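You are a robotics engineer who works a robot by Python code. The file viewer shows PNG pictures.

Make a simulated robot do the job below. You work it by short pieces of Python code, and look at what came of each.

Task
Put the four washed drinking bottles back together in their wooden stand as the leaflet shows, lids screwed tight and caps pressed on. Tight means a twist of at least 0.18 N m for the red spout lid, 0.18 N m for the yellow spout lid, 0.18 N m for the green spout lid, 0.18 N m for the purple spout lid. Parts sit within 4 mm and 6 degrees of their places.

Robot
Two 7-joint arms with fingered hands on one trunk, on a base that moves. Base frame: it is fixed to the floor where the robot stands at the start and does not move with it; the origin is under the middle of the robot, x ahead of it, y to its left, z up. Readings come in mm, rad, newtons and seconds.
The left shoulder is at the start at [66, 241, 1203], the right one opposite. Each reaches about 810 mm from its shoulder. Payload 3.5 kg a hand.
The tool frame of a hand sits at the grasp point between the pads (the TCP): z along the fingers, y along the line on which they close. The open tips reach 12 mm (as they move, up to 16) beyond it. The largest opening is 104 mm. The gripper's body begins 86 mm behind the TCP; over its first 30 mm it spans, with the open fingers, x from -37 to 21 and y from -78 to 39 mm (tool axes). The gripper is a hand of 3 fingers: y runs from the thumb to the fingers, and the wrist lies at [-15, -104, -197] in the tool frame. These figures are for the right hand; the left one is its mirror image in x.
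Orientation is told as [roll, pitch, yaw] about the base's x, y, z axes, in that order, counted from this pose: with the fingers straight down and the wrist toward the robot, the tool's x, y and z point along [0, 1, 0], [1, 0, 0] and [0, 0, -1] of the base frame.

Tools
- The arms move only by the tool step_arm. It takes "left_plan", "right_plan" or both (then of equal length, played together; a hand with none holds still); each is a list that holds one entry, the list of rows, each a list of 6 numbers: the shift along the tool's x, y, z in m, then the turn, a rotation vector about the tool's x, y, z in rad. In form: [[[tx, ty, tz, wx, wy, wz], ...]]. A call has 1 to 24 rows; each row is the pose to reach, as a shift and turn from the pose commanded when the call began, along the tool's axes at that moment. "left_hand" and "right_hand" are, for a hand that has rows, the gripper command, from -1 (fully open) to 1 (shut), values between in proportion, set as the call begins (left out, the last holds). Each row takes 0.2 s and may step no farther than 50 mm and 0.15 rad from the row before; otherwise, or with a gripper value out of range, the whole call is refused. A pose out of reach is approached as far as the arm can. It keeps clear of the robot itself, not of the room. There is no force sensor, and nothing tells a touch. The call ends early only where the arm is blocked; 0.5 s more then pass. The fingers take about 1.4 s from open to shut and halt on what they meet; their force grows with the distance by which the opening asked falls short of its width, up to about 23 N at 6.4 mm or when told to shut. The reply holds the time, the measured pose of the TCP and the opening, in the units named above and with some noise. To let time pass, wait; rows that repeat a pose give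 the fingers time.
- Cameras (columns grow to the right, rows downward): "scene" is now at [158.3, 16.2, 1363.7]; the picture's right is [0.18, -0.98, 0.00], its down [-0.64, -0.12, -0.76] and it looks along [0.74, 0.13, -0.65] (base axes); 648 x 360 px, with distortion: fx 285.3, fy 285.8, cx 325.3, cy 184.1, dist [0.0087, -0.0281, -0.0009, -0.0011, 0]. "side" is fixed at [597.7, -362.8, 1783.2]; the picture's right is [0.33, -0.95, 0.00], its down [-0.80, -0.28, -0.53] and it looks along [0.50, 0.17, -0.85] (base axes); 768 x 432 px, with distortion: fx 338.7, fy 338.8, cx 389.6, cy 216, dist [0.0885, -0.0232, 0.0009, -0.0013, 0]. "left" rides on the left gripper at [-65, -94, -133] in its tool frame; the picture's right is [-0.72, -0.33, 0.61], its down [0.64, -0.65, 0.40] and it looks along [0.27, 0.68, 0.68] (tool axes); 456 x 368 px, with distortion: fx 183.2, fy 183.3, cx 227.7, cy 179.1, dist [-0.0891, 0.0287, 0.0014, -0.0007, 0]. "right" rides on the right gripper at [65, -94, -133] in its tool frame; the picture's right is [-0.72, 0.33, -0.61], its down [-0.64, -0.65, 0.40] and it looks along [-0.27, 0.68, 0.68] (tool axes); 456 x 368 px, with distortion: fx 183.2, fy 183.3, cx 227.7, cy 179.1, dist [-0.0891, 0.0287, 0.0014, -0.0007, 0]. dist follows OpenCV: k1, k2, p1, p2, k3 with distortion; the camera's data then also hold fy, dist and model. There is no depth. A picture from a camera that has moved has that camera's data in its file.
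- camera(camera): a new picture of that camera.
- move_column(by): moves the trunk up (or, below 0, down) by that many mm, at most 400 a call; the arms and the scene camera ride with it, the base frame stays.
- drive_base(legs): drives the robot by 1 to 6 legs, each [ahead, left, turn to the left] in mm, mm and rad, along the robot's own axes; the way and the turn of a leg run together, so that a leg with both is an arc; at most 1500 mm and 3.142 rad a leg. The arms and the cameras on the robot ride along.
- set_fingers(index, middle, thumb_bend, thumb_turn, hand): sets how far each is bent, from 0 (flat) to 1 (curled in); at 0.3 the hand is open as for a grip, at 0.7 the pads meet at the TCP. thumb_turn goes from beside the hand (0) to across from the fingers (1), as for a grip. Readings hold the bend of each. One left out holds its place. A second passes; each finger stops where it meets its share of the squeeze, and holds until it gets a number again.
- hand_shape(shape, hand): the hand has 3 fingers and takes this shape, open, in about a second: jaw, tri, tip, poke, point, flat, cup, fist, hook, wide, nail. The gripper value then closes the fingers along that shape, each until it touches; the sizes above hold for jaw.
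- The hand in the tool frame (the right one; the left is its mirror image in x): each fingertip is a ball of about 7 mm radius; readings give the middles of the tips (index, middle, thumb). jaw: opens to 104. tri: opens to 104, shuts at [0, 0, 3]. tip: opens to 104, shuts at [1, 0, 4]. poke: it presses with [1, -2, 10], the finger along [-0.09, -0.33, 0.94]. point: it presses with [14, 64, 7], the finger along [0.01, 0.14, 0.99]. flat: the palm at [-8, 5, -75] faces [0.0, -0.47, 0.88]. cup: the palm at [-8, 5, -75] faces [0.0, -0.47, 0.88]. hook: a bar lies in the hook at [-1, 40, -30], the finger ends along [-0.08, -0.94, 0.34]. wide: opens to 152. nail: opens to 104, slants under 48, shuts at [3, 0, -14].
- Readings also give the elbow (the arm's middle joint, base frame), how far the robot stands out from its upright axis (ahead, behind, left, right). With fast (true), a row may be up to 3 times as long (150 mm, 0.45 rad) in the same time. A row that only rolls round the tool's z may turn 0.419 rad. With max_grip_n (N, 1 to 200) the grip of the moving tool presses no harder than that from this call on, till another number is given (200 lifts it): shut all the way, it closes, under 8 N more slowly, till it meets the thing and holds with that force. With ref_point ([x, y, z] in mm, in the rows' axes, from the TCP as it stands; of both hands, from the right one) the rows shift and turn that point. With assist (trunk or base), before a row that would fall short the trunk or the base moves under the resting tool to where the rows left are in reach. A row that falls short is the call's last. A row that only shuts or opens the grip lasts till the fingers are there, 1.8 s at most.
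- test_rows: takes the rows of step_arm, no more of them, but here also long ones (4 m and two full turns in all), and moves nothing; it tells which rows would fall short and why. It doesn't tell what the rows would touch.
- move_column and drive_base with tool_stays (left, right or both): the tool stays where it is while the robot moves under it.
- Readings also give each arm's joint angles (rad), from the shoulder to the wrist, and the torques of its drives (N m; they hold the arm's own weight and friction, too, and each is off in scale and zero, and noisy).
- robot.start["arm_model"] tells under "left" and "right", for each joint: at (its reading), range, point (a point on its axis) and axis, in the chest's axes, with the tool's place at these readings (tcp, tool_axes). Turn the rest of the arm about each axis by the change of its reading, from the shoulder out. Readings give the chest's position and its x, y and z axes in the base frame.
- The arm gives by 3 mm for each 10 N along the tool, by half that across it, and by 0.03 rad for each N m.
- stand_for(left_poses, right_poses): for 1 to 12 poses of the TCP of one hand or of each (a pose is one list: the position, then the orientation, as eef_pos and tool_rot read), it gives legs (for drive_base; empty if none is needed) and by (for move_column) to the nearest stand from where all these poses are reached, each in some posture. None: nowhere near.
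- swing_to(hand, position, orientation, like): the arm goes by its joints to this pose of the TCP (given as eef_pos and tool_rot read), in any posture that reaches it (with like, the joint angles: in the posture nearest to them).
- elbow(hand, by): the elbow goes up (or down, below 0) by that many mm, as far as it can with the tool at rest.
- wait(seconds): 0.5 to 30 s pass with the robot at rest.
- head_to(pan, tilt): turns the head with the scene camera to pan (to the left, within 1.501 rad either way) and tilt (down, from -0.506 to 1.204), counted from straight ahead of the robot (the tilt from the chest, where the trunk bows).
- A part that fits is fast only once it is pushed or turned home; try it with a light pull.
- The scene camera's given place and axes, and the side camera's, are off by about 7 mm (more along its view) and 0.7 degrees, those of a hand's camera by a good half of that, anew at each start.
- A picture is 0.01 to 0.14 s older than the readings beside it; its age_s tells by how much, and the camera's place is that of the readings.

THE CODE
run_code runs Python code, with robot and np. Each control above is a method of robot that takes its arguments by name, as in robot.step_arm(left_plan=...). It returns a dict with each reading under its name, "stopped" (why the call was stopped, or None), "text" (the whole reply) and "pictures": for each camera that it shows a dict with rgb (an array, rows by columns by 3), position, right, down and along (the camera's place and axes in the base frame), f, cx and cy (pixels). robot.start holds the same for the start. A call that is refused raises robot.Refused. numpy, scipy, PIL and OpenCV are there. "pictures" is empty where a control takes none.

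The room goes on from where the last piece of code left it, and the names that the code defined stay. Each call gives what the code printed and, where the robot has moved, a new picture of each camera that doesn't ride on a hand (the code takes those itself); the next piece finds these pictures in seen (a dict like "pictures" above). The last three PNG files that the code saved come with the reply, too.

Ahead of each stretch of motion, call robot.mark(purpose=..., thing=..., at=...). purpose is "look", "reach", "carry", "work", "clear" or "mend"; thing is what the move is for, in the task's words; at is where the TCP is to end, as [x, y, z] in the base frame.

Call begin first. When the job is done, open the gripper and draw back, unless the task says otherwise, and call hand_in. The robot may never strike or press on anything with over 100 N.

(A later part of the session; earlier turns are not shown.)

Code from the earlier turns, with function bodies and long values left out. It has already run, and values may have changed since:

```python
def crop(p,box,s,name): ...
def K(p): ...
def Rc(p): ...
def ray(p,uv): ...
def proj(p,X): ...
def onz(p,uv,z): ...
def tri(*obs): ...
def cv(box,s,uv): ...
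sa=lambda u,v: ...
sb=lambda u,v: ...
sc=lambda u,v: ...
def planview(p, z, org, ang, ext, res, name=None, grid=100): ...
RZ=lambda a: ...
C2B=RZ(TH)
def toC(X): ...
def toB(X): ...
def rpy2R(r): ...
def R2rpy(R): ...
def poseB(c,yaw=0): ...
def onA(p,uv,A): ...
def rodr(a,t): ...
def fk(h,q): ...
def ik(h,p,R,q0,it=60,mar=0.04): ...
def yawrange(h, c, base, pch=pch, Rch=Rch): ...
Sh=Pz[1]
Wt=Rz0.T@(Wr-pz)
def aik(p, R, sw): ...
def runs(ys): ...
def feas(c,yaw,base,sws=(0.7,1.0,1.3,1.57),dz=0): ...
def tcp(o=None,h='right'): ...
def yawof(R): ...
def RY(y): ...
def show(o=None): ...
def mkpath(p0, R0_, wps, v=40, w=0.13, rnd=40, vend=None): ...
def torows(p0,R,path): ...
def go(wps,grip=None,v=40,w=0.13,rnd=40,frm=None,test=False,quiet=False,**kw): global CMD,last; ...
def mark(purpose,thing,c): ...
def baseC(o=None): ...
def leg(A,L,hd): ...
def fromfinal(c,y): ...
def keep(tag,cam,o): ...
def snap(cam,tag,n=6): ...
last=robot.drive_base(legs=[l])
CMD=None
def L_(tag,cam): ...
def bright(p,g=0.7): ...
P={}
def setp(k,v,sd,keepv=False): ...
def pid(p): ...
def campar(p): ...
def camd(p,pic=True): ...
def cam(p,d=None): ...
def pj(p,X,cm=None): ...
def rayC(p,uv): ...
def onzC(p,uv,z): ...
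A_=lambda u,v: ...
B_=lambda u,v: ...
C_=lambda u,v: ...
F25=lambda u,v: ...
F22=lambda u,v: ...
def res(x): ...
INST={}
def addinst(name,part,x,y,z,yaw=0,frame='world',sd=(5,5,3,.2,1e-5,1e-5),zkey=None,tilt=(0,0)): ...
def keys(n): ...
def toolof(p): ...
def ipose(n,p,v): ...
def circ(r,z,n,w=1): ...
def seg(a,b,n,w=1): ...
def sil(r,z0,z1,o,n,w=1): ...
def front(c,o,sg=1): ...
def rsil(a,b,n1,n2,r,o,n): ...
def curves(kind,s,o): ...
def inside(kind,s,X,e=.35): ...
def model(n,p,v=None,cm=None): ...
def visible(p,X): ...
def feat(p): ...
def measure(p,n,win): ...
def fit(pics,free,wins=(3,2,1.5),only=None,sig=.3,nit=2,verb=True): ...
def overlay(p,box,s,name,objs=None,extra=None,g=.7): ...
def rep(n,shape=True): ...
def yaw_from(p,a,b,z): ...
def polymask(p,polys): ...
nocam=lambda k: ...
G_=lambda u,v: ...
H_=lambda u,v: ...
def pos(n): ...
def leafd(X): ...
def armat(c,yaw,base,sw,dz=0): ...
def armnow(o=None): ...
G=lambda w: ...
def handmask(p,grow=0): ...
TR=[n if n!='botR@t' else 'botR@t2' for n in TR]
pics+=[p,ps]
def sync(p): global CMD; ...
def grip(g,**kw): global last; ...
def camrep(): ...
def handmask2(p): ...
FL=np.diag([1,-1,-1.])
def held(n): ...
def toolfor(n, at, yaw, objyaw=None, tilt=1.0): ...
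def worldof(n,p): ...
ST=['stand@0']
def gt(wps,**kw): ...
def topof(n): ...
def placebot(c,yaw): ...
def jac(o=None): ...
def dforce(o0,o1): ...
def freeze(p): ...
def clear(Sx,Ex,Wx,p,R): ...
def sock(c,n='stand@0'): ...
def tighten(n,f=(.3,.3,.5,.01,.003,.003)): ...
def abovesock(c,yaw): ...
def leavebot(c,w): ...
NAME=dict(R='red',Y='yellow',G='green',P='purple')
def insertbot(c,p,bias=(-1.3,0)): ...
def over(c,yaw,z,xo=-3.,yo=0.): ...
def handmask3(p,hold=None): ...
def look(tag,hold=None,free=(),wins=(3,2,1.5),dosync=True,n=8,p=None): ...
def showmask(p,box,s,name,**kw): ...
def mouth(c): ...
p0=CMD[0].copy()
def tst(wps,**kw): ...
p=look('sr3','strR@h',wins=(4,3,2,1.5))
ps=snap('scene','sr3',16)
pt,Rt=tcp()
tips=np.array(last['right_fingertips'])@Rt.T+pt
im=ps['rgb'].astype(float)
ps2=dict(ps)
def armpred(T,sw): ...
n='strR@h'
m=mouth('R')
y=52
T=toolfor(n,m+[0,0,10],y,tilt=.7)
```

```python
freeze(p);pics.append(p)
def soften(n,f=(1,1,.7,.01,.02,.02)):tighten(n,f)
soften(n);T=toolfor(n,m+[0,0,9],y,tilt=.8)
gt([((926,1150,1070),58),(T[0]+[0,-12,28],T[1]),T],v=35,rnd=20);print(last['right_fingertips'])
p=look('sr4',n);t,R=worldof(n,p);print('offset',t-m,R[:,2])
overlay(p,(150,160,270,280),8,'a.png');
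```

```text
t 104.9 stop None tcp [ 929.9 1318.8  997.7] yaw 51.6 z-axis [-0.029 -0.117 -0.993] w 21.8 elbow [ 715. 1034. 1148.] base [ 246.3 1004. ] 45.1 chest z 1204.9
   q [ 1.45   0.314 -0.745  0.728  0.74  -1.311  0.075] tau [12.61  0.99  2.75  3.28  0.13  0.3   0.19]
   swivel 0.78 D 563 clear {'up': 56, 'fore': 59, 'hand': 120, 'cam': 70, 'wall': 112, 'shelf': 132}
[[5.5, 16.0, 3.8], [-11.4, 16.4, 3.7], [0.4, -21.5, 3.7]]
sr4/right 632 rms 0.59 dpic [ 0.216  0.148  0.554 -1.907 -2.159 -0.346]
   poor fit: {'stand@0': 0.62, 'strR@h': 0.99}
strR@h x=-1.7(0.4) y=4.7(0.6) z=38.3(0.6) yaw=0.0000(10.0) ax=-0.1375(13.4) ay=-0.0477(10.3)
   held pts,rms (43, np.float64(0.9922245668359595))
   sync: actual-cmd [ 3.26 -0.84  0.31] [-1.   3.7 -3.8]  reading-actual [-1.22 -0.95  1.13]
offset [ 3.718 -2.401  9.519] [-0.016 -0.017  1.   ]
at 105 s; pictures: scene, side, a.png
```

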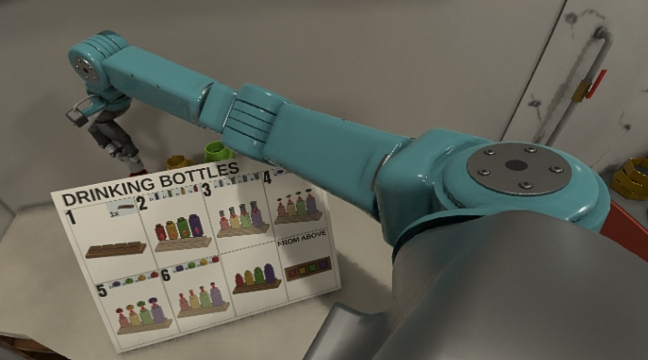

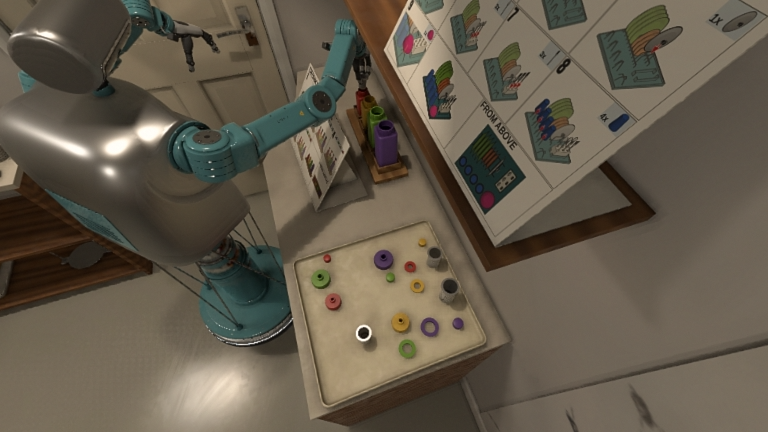

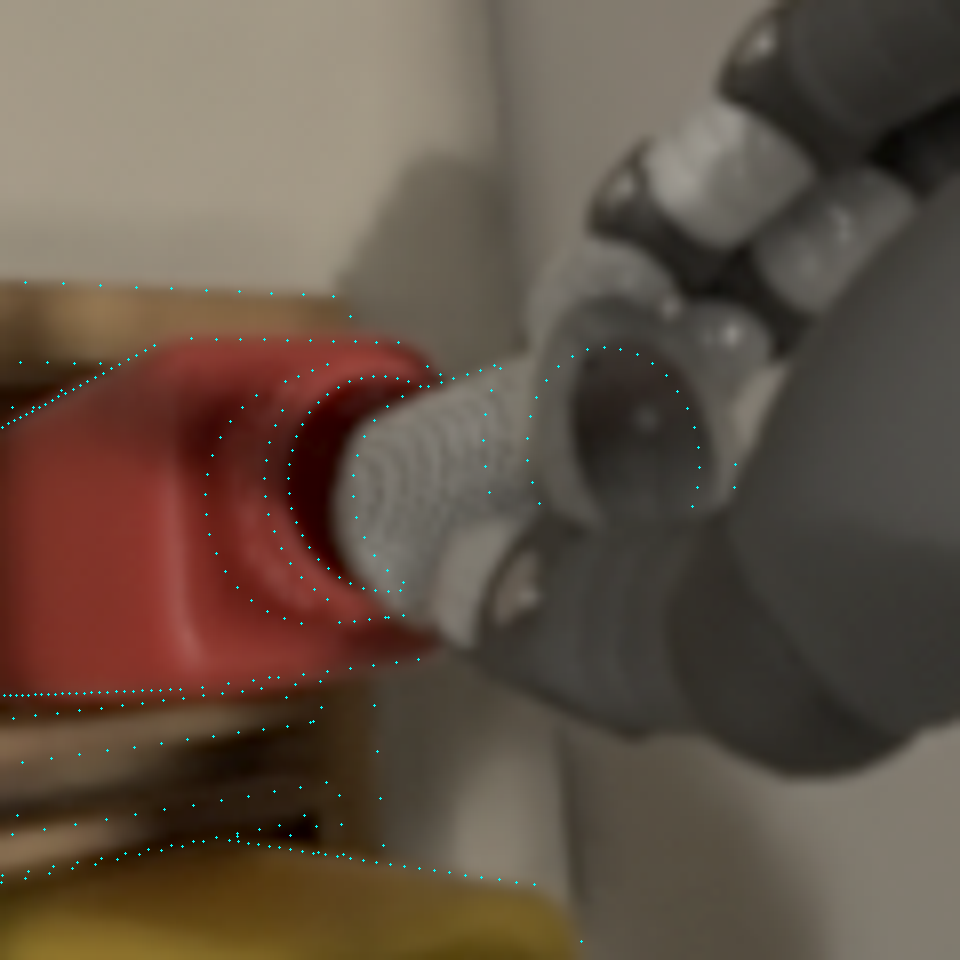

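```python
def refit(p,n,top,bot,box,s):
    # seed from clicked centres of the top and bottom circles
    pt,Rt=toolof(p);H=P[INST[n]['part']+'.H'];o,d1=rayC(p,cv(box,s,top));_,d2=rayC(p,cv(box,s,bot));o=Rt.T@(o-pt);d1=Rt.T@d1;d2=Rt.T@d2
    return o,d1,d2,H
o,d1,d2,H=refit(p,n,(638,437),(425,510),(150,160),8)
for zt in(-2,-4,-6,-8):
    a=o+d1*(zt-o[2])/d1[2];bq=(o-a)@d2;tt=-bq+np.sqrt(bq*bq-((o-a)@(o-a)-H*H));b=o+d2*tt;print(a,b,(a-b)/H)
zt=-5;a=o+d1*(zt-o[2])/d1[2];bq=(o-a)@d2;b=o+d2*(-bq+np.sqrt(bq*bq-((o-a)@(o-a)-H*H)));ax=FL@(a-b)/H
addinst(n,'strR',*b,frame='hand',sd=(2,2,2,.1,.1,.1),tilt=(-ax[1],ax[0]))
p=look('sr4',n,p=p,wins=(3,2,1.5));t,R=worldof(n,p);print('offset',t-m,R[:,2])
overlay(p,(150,160,270,280),8,'a.png');
ps=snap('scene','sr4',16);ps['objs']=ST[1:]+['strR@h'];ps['mask']=None;overlay(ps,(90,120,170,190),12,'b.png',g=.6);
```

```text
[-4.769  2.156 -2.   ] [-0.043 -0.361 37.149] [-0.12   0.064 -0.991]
[-3.694  0.655 -4.   ] [ 0.7   -1.446 35.212] [-0.111  0.053 -0.992]
[-2.619 -0.846 -6.   ] [ 1.447 -2.535 33.267] [-0.103  0.043 -0.994]
[-1.544 -2.346 -8.   ] [ 2.196 -3.629 31.315] [-0.095  0.032 -0.995]
sr4/right 637 rms 0.54 dpic [ 0.209  0.189  0.576 -1.861 -2.227 -0.419]
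   poor fit: {'stand@0': 0.62}
strR@h x=1.4(0.3) y=-2.6(0.5) z=33.7(0.7) ax=0.0638(9.9) ay=-0.1407(7.5)
   held pts,rms (47, np.float64(0.22592018868216168))
   sync: actual-cmd [ 0.   -0.02 -0.04] [-0.   0.   0.1]  reading-actual [-1.22 -0.93  1.16]
offset [-3.098 -5.68  14.693] [0.181 0.082 0.98 ]
at 105 s; pictures: a.png, b.png
```

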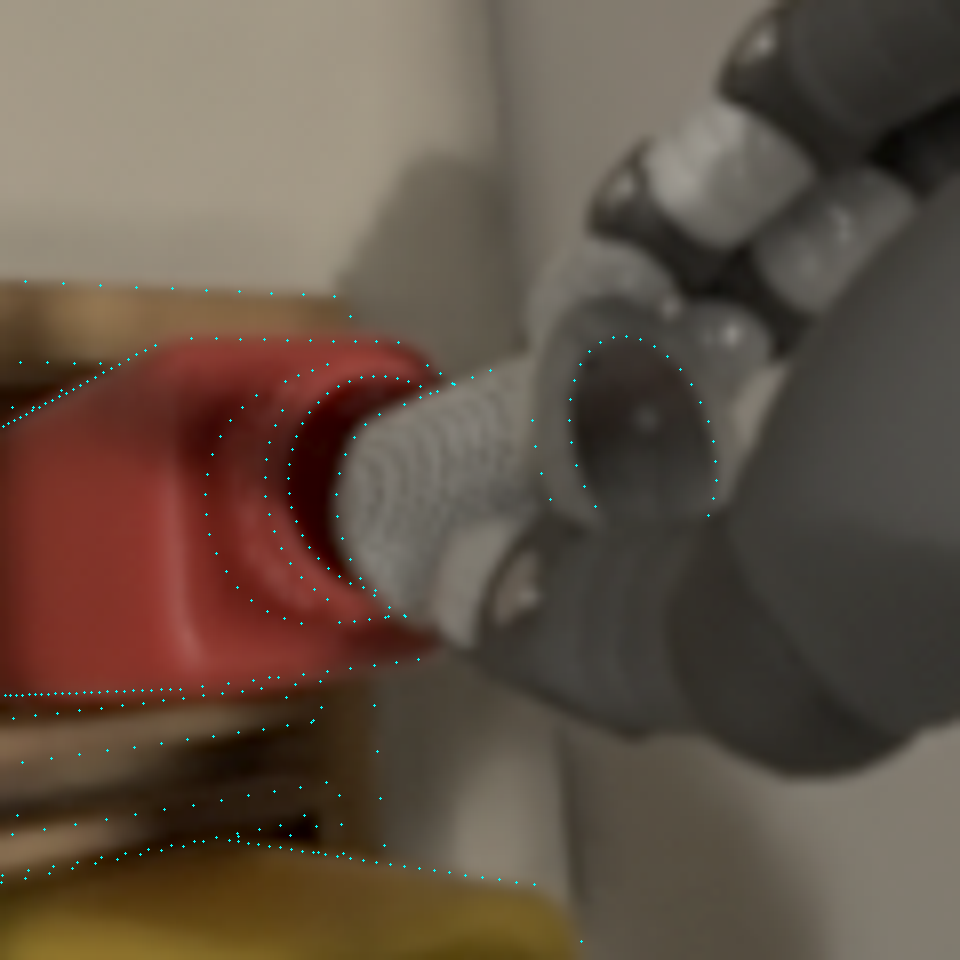

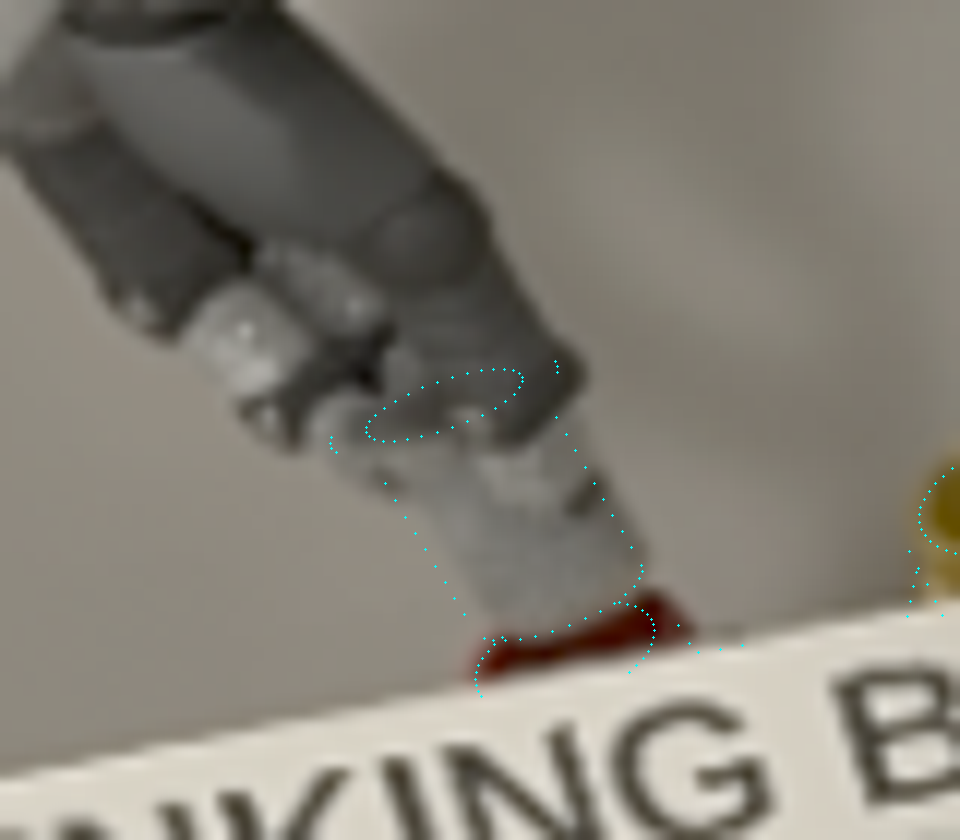

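```python
for y in(52,62,70):
  for tl in(.6,.9):
    print(y,tl,armpred(toolfor(n,m+[0,0,-27],y,tilt=tl),.8))
```

```text
52 0.6 (536, {'up': 16, 'fore': 8, 'hand': 83, 'cam': 17, 'wall': 136, 'shelf': 188})
52 0.9 (530, {'up': 15, 'fore': 5, 'hand': 74, 'cam': 8, 'wall': 147, 'shelf': 191})
62 0.6 (541, {'up': 16, 'fore': 10, 'hand': 94, 'cam': 24, 'wall': 121, 'shelf': 188})
62 0.9 (533, {'up': 13, 'fore': 5, 'hand': 85, 'cam': 15, 'wall': 131, 'shelf': 191})
70 0.6 (547, {'up': 18, 'fore': 13, 'hand': 103, 'cam': 31, 'wall': 107, 'shelf': 188})
70 0.9 (539, {'up': 13, 'fore': 7, 'hand': 94, 'cam': 22, 'wall': 117, 'shelf': 191})
at 105 s; pictures: none, as the robot has not moved
```

```python
last=robot.elbow(hand='right',by=55);show();armnow()
y=66;soften(n,(1,1,1,.01,.03,.03));T=toolfor(n,m+[0,0,7],y,tilt=.8)
gt([T],v=10,w=.08);print(last['right_fingertips'])
p=look('sr5',n);t,R=worldof(n,p);print('offset',t-m,R[:,2])
overlay(p,(150,160,270,280),8,'a.png');
```

```text
t 106.3 stop None tcp [ 928.7 1319.7  996.8] yaw 51.6 z-axis [-0.029 -0.117 -0.993] w 21.8 elbow [ 730. 1019. 1201.] base [ 246.3 1004. ] 45.1 chest z 1206.7
   q [ 1.681  0.414 -1.513  0.723  1.365 -1.079  0.215] tau [12.73  0.27  3.73 -0.54 -0.02  0.26  0.1 ]
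   swivel 1.51 D 563 clear {'up': 98, 'fore': 98, 'hand': 119, 'cam': 69, 'wall': 114, 'shelf': 132}
t 107.8 stop None tcp [ 925.8 1321.   991.9] yaw 66.2 z-axis [ 0.124  0.002 -0.992] w 21.8 elbow [ 750.  971. 1190.] base [ 246.3 1004. ] 45.1 chest z 1206.3
   q [ 1.637  0.59  -1.52   1.018  1.349 -0.867  0.089] tau [11.71  0.17  4.83 -0.2   0.22  0.44  0.12]
   swivel 1.52 D 535 clear {'up': 82, 'fore': 84, 'hand': 104, 'cam': 41, 'wall': 123, 'shelf': 151}
[[6.2, 16.2, 2.6], [-11.4, 16.4, 3.7], [0.4, -21.5, 3.7]]
sr5/right 573 rms 0.59 dpic [ 0.22  -0.3    1.505  0.69  -3.055  1.888]
   poor fit: {'botY@s': 0.82}
strR@h x=1.5(0.3) y=-3.1(0.4) z=33.5(0.6) yaw=-0.0000(10.0) ax=0.0728(9.1) ay=-0.1423(7.1)
   held pts,rms (46, np.float64(0.25100137249641646))
   sync: actual-cmd [-1.54 -0.2   1.73] [0.9 2.6 1.1]  reading-actual [-1.27 -0.75  0.81]
offset [-1.973 -0.555  8.898] [0.039 0.007 0.999]
at 108 s; pictures: scene, side, a.png
```

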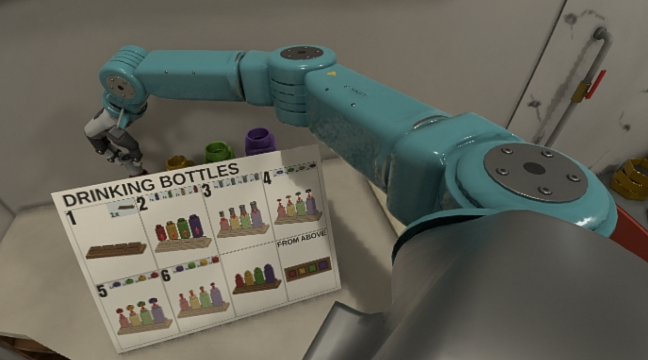

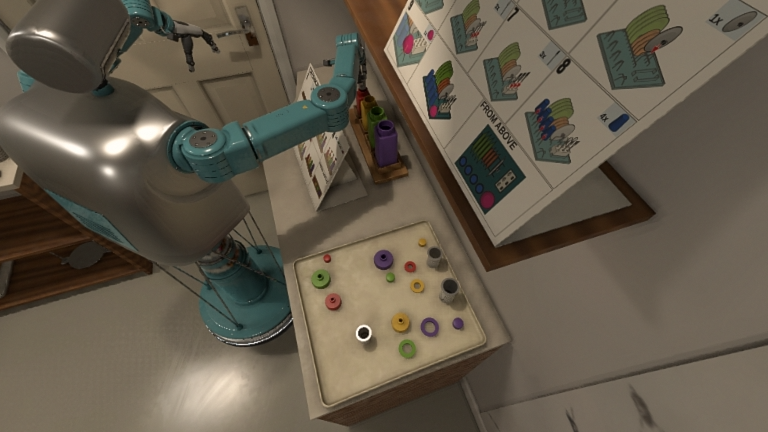

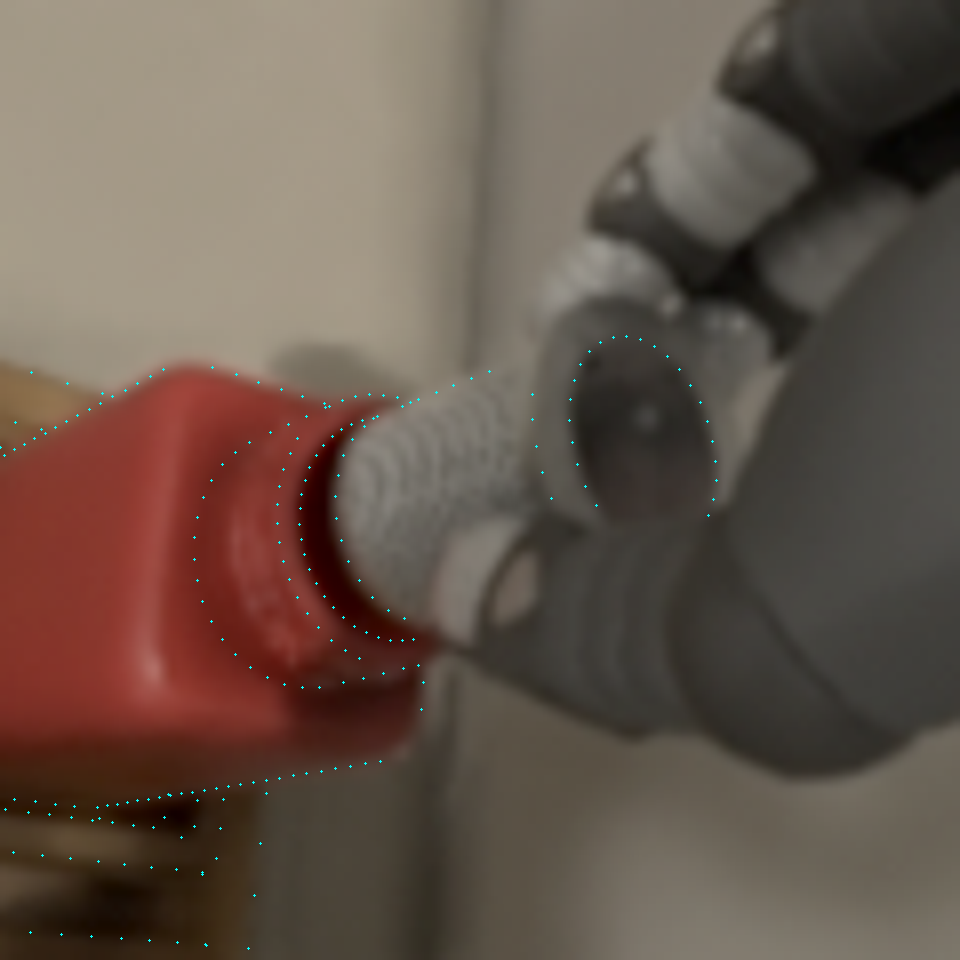

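```python
def enter(n,p,m,depth,v=4,k=.6):
    t,R=worldof(n,p);d=t-cam(p)[0];d=d/-d[2];off=CMD[0]-t;Rr=CMD[1];o0=last
    W=[(m+off+np.r_[-2*k*d[:2],2],Rr),(m+off+np.r_[1.5*k*d[:2],-1.5],Rr),(m+off+[0,0,-depth],Rr)]
    if t[2]-m[2]<3:W=W[1:]
    go(W,v=v,rnd=.5);lag=tcp()[0]-CMD[0];f=dforce(o0,last);print('lag',lag,'force',f,last['right_fingertips']);return lag,f
enter(n,p,m,6)
p=look('sr6',n,dosync=False);t,R=worldof(n,p);print('offset',t-m,R[:,2],toolof(p)[0]-CMD[0])
overlay(p,(150,160,270,280),8,'a.png');
```

```text
t 109.2 stop None tcp [ 928.9 1323.6  976. ] yaw 66.2 z-axis [ 0.122  0.003 -0.993] w 21.8 elbow [ 748.  973. 1182.] base [ 246.3 1004. ] 45.1 chest z 1206.3
   q [ 1.606  0.572 -1.517  0.981  1.349 -0.841  0.07 ] tau [12.02  0.91  4.48 -0.17  0.07  0.48  0.18]
lag [-0.141  1.343 -0.194] force [-0.628  0.096 -0.125] [[6.2, 16.2, 2.6], [-11.4, 16.4, 3.7], [0.4, -21.5, 3.7]]
sr6/right 511 rms 0.58 dpic [ 0.508 -1.158  0.766  0.465 -2.682  0.844]
   poor fit: {'botY@s': 0.67}
strR@h x=1.2(0.4) y=-2.6(0.7) z=33.7(0.7) yaw=0.0000(10.0) ax=0.0665(10.9) ay=-0.1378(8.7)
   held pts,rms (33, np.float64(0.2382296278315321))
offset [ 0.703  1.192 -6.517] [0.034 0.002 0.999] [ 0.318  0.835 -0.346]
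at 109 s; pictures: scene, side, a.png
```

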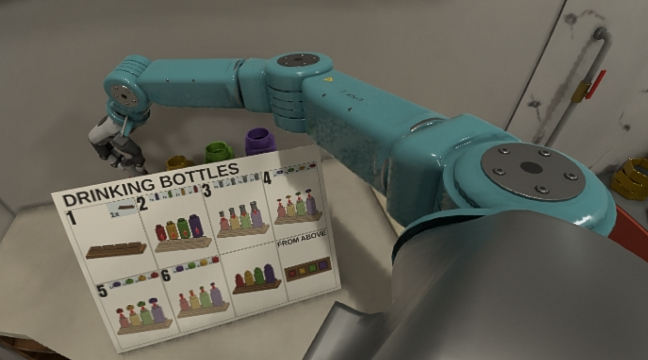

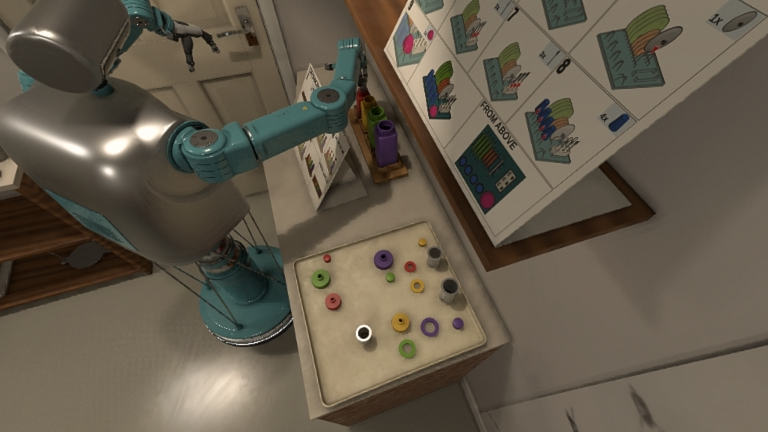

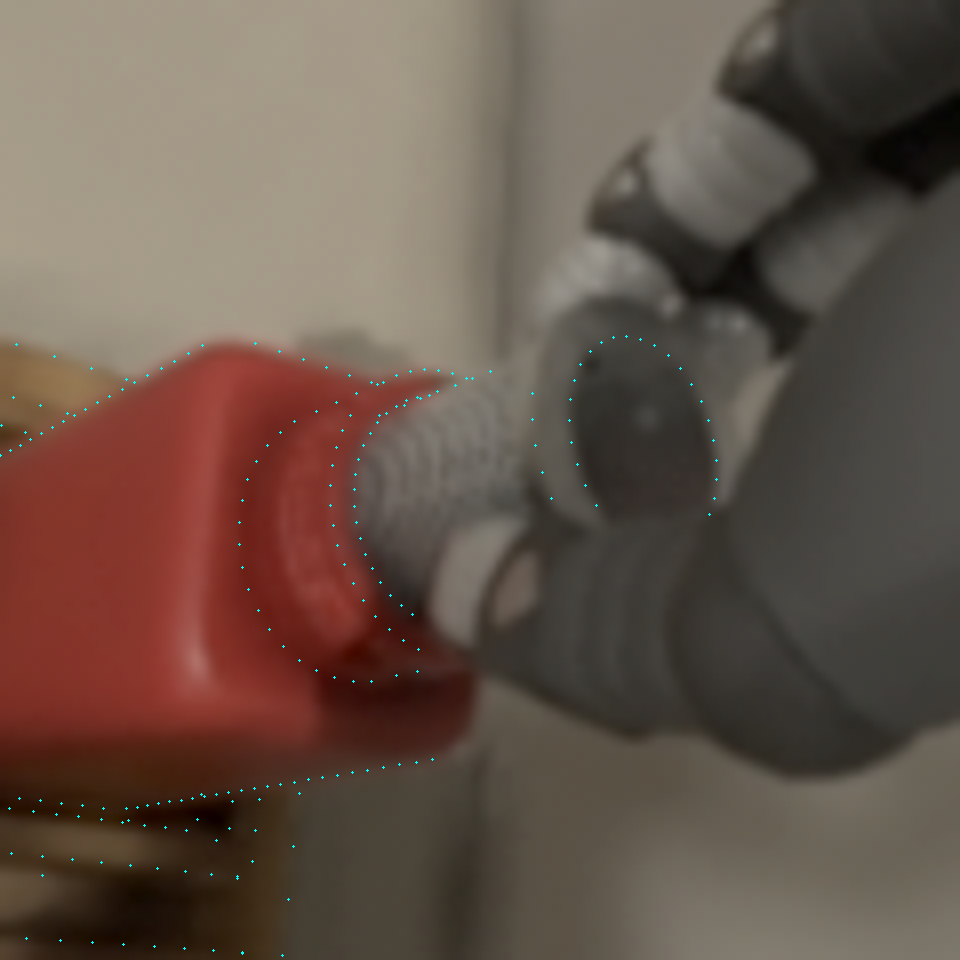

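```python
o0=last;go([(CMD[0]+[-1.0,-1.0,-13.5],CMD[1])],v=6);armnow();print('lag',tcp()[0]-CMD[0],'force',dforce(o0,last))
mark('clear','red bottle\'s strainer',CMD[0]+[0,-60,75]);grip(G(52));p0=CMD[0].copy()
gt([(p0+[0,0,45],CMD[1]),(p0+[-3,-50,75],60)],v=35,rnd=20)
def seat(part,c,z,sd=(1.5,1.5,1.5,.1,1e-5,1e-5)):
    n=part+c+'@s';m=mouth(c);addinst(n,part+c,m[0],m[1],z,sd=sd);ST.append(n);return n
n=seat('str','R',m[2]+2-P['strR.H'])
p=look('sr7',free=[n]);print(pos(n)+[0,0,P['strR.H']]-m)
overlay(p,(130,110,270,280),6,'a.png');overlay(p,(130,110,270,280),6,'b.png',objs=[]);
```

```text
t 110.3 stop None tcp [ 927.9 1322.   962.2] yaw 66.2 z-axis [ 0.122  0.003 -0.993] w 21.8 elbow [ 746.  973. 1173.] base [ 246.3 1004. ] 45.1 chest z 1206.3
   q [ 1.581  0.574 -1.518  0.986  1.332 -0.817  0.08 ] tau [12.13  0.83  4.26 -0.69  0.11  0.46  0.11]
   swivel 1.52 D 538 clear {'up': 68, 'fore': 65, 'hand': 94, 'cam': 24, 'wall': 122, 'shelf': 172}
lag [-0.08   0.664 -0.494] force [-0.194  0.13   0.144]
   grip t 111.8 w 51.0 [[6.5, 31.6, 3.7], [-10.9, 33.4, 4.3], [0.0, -34.4, 2.2]] None
t 113.2 stop None tcp [ 923.8 1272.5 1038.4] yaw 60.0 z-axis [ 0.008  0.002 -1.   ] w 51.4 elbow [ 763.  924. 1210.] base [ 246.3 1004. ] 45.1 chest z 1204.5
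   q [ 1.726  0.744 -1.503  1.171  1.431 -1.018  0.197] tau [11.17 -0.96  5.02 -0.92  0.18  0.26  0.09]
   swivel 1.48 D 515 clear {'up': 103, 'fore': 109, 'hand': 126, 'cam': 95, 'wall': 113, 'shelf': 103}
sr7/right 747 rms 0.45 dpic [ 0.267  0.085 -0.785 -1.309  0.651 -1.586]
strR@s x=931.9(0.5) y=1319.6(0.4) z=910.3(1.0)
   sync: actual-cmd [-0.27  0.71 -0.87] [-0.2 -5.5 -1. ]  reading-actual [-0.88  0.48  1.57]
[ 1.435 -0.581  1.211]
at 113 s; pictures: scene, side, a.png, b.png
```

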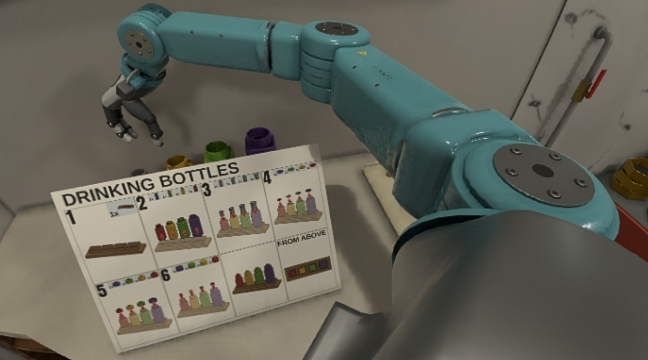

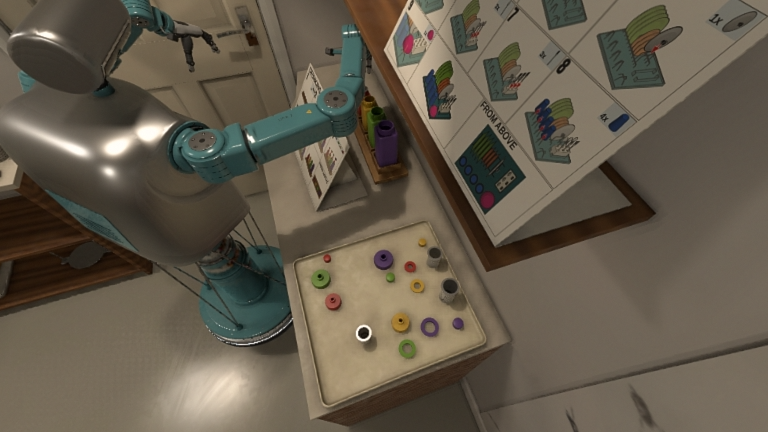

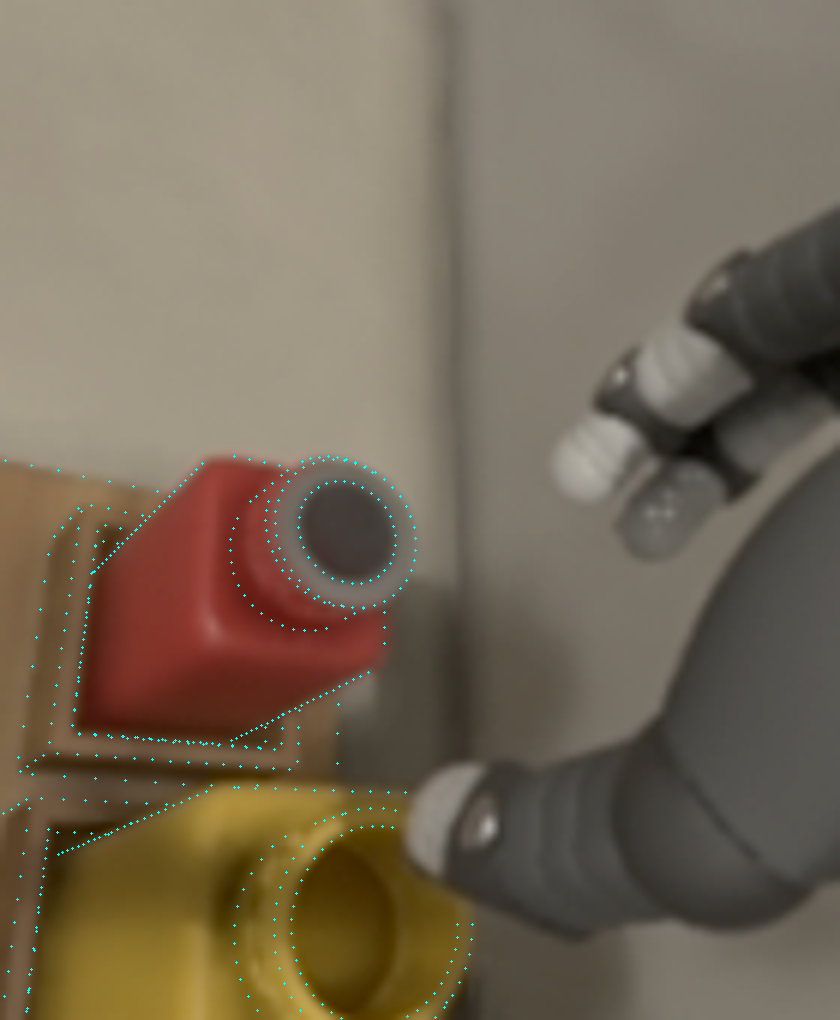

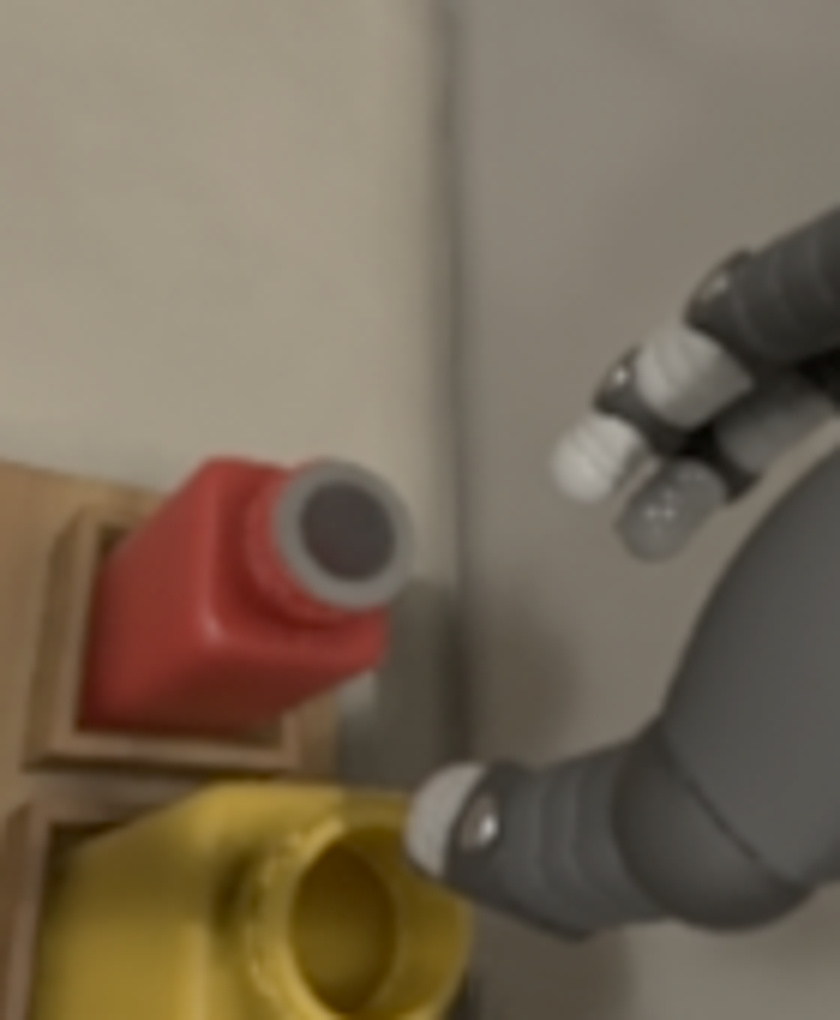

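```python
pics.append(p)
n='strY@t';c=pos(n);top=topof(n);y=20
mark('reach','yellow bottle\'s strainer',over(c,y,top-6))
gt([((924,1100,1060),57),((915,930,1055),50),(over(c,y,top+85),y),(over(c,y,top+20),y)],rnd=45,v=44,grip=G(58))
p=look('sy1',free=[n]);d=pos(n)-c;print(d);pics.append(p)
overlay(p,(0,60,400,368),2.5,'a.png');
```

```text
t 119.5 stop None tcp [665.9 482.8 878.2] yaw 20.2 z-axis [-0.004 -0.    -1.   ] w 56.8 elbow [ 398.  645. 1024.] base [ 246.3 1004. ] 45.1 chest z 1205.5
   q [-0.716  0.325  1.784  1.408  1.372 -1.548 -1.087] tau [-5.29  6.6   3.56  2.94  0.65  0.14  0.12]
   swivel 0.67 D 480 clear {'up': 301, 'fore': 383, 'hand': 433, 'cam': 434, 'wall': 422, 'shelf': 343}
sy1/right 656 rms 0.51 dpic [-0.041  0.096  0.185 -2.762  0.611  1.196]
   poor fit: {'lidG@t': 0.65, 'capR@t': 0.69, 'ringR@t': 0.66, 'ringY@t': 0.83}
strY@t x=667.8(0.2) y=480.3(0.2) z=805.0(0.7)
   sync: actual-cmd [-0.62  0.59 -0.36] [-0.3  6.7  3. ]  reading-actual [-0.08 -0.99 -0.48]
[ 0.225 -0.068  0.   ]
at 119 s; pictures: scene, side, a.png
```

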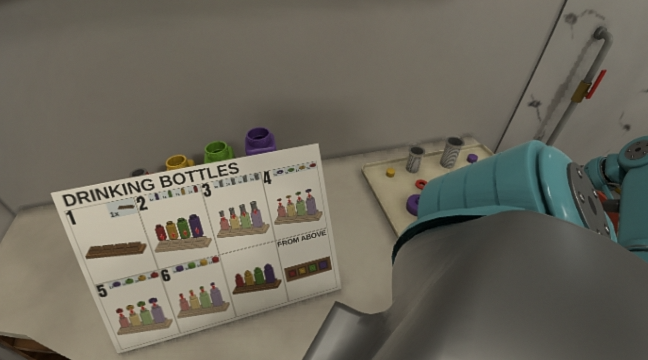

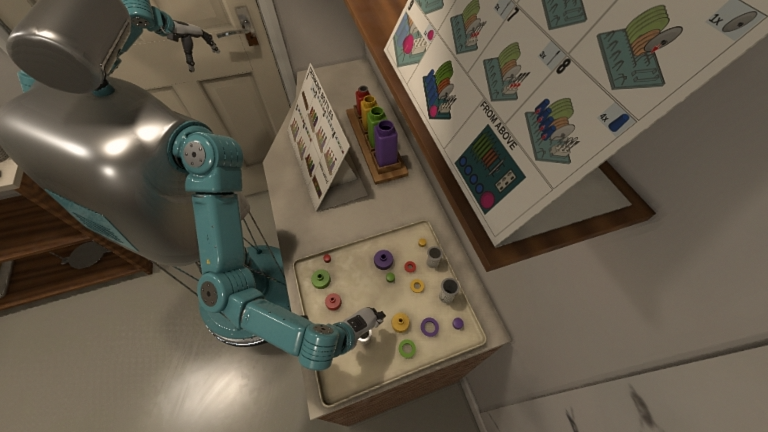

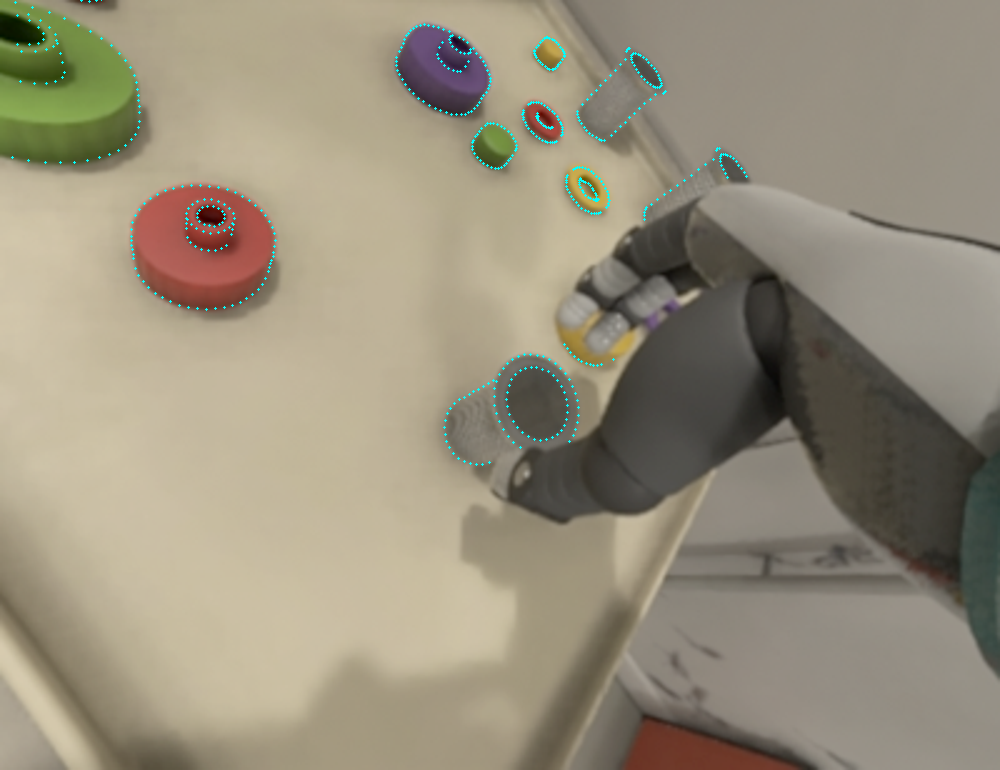

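```python
def pickstr(cn,y,route,pause):
    global p
    n='str%s@t'%cn;c=pos(n);top=topof(n)
    gt([(over(c,y,top+10),y),(over(c,y,top-7),y)],v=14,rnd=3)
    grip(1.0,max_grip_n=8);p0=CMD[0].copy()
    mark('carry',NAME[cn]+' bottle\'s strainer',mouth(cn)+[0,0,14])
    gt([(p0+[0,0,60],y)]+route+[pause],v=42,rnd=35);print(last['right_fingertips'])
    h='str%s@h'%cn;addinst(h,'str'+cn,-3,0,P['str%s.H'%cn]-7,frame='hand',sd=(2,2,2,.1,.08,.08));TR.remove(n)
    p=look('s%s2'%cn,h,wins=(5,4,3,2,1.5));showmask(p,(140,150,280,290),7,'a.png');return h
n=pickstr('Y',y,[((860,760,920),45),((925,895,965),55),((925,955,1075),60)],((925,995,1080),60))
```

```text
t 120.7 stop None tcp [668.7 483.2 853. ] yaw 19.9 z-axis [ 0.004 -0.004 -1.   ] w 56.8 elbow [ 402.  650. 1013.] base [ 246.3 1004. ] 45.1 chest z 1205.5
   q [-0.681  0.314  1.752  1.361  1.349 -1.497 -1.141] tau [-5.22  6.31  3.28  3.06  0.67  0.09  0.06]
   swivel 0.67 D 487 clear {'up': 301, 'fore': 374, 'hand': 430, 'cam': 427, 'wall': 423, 'shelf': 366}
   grip t 122.4 w 28.3 [[6.0, 21.4, 4.3], [-11.0, 19.6, 3.7], [0.5, -22.2, 3.7]] None
t 126.8 stop None tcp [ 925.9  992.2 1081.8] yaw 60.0 z-axis [ 0.005  0.004 -1.   ] w 26.5 elbow [ 693.  695. 1259.] base [ 246.3 1004. ] 45.1 chest z 1204.3
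   q [ 0.098  1.747  0.106  1.67   1.854 -0.984 -0.168] tau [ 5.26 12.33  5.75 -1.66  0.41  0.4   0.09]
   swivel 1.55 D 432 clear {'up': 255, 'fore': 199, 'hand': 142, 'cam': 135, 'wall': 111, 'shelf': 60}
[[6.7, 20.4, 3.6], [-10.7, 18.2, 4.3], [0.5, -22.2, 3.7]]
sY2/right 859 rms 0.42 dpic [-0.5    1.155 -0.077  0.326  3.027 -2.912]
strY@h x=-1.0(0.4) y=0.8(0.6) z=46.0(1.0) ax=0.0030(8.9) ay=-0.0142(6.0)
   held pts,rms (46, np.float64(0.3456452313946939))
   sync: actual-cmd [ 1.26 -2.19  1.64] [ 3.6 -6.7 -1.6]  reading-actual [-0.32 -0.65  0.16]
at 127 s; pictures: scene, side, a.png
```

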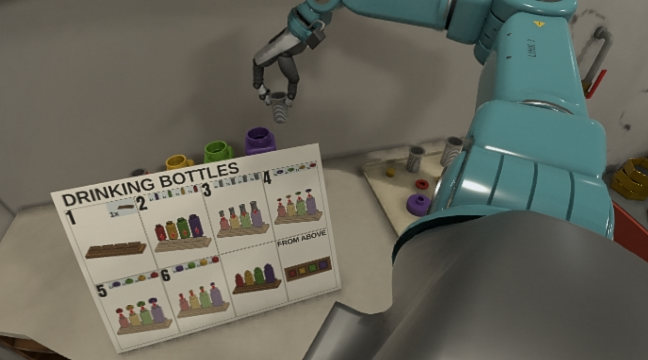

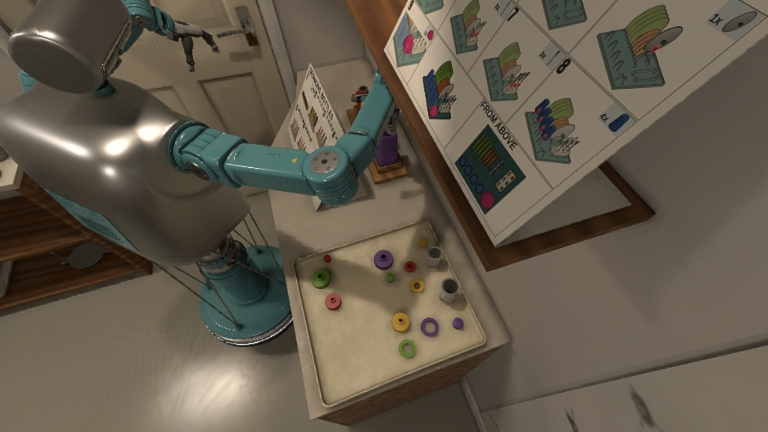

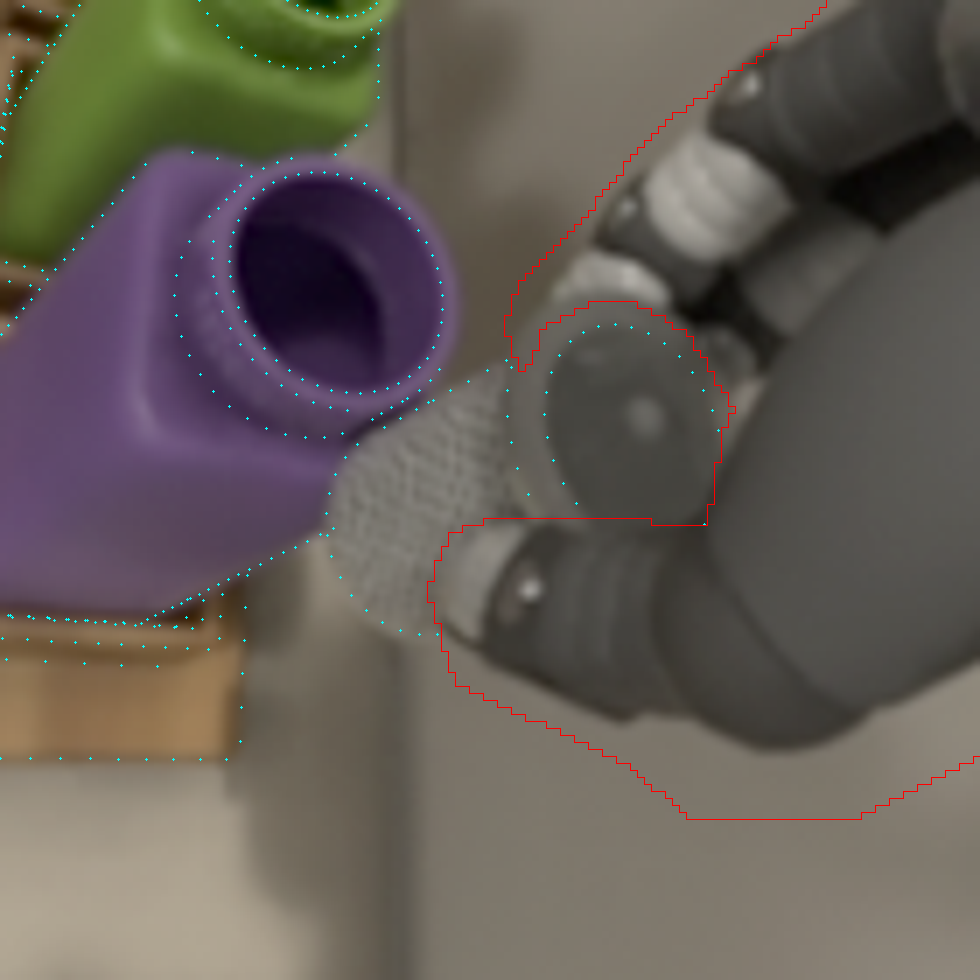

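```python
def toneck(n,cn,y,via=(),h=8,tilt=1.,tag=None):
    global p
    m=mouth(cn);soften(n,(1,1,1,.01,.03,.03));T=toolfor(n,m+[0,0,h],y,tilt=tilt)
    gt(list(via)+[(T[0]+[0,-12,25],T[1]),T],v=35,rnd=18);print(last['right_fingertips'])
    p=look(tag or n[:4]+'over',n);t,R=worldof(n,p);print('offset',t-m,R[:,2]);overlay(p,(140,160,270,290),7,'a.png');return m
freeze(p);pics.append(p)
m=toneck(n,'Y',60,via=[((927,1130,1072),60)])
```

```text
t 129.1 stop None tcp [ 926.6 1234.9 1024.8] yaw 59.9 z-axis [ 0.011 -0.005 -1.   ] w 25.0 elbow [ 741.  921. 1316.] base [ 246.3 1004. ] 45.1 chest z 1204.2
   q [-0.88   2.485  0.583  1.3    2.159 -0.52   0.058] tau [10.61  3.04  3.8  -4.07  0.16  0.44  0.17]
   swivel 2.28 D 497 clear {'up': 202, 'fore': 153, 'hand': 123, 'cam': 84, 'wall': 112, 'shelf': 53}
[[6.7, 20.4, 3.6], [-10.7, 18.2, 4.3], [0.5, -22.2, 3.7]]
strYover/right 842 rms 0.49 dpic [ 0.783 -0.298  0.923  0.628 -0.561 -0.325]
strY@h x=-1.4(0.3) y=-0.2(0.4) z=46.1(0.7) yaw=0.0000(10.0) ax=0.0137(8.1) ay=-0.0115(5.8)
   held pts,rms (44, np.float64(0.34813076338360466))
   sync: actual-cmd [-0.3   1.29  0.7 ] [-0.   2.6 -0.1]  reading-actual [-0.86 -0.31  1.77]
offset [-0.517  0.251  8.592] [0.006 0.011 1.   ]
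at 129 s; pictures: scene, side, a.png
```

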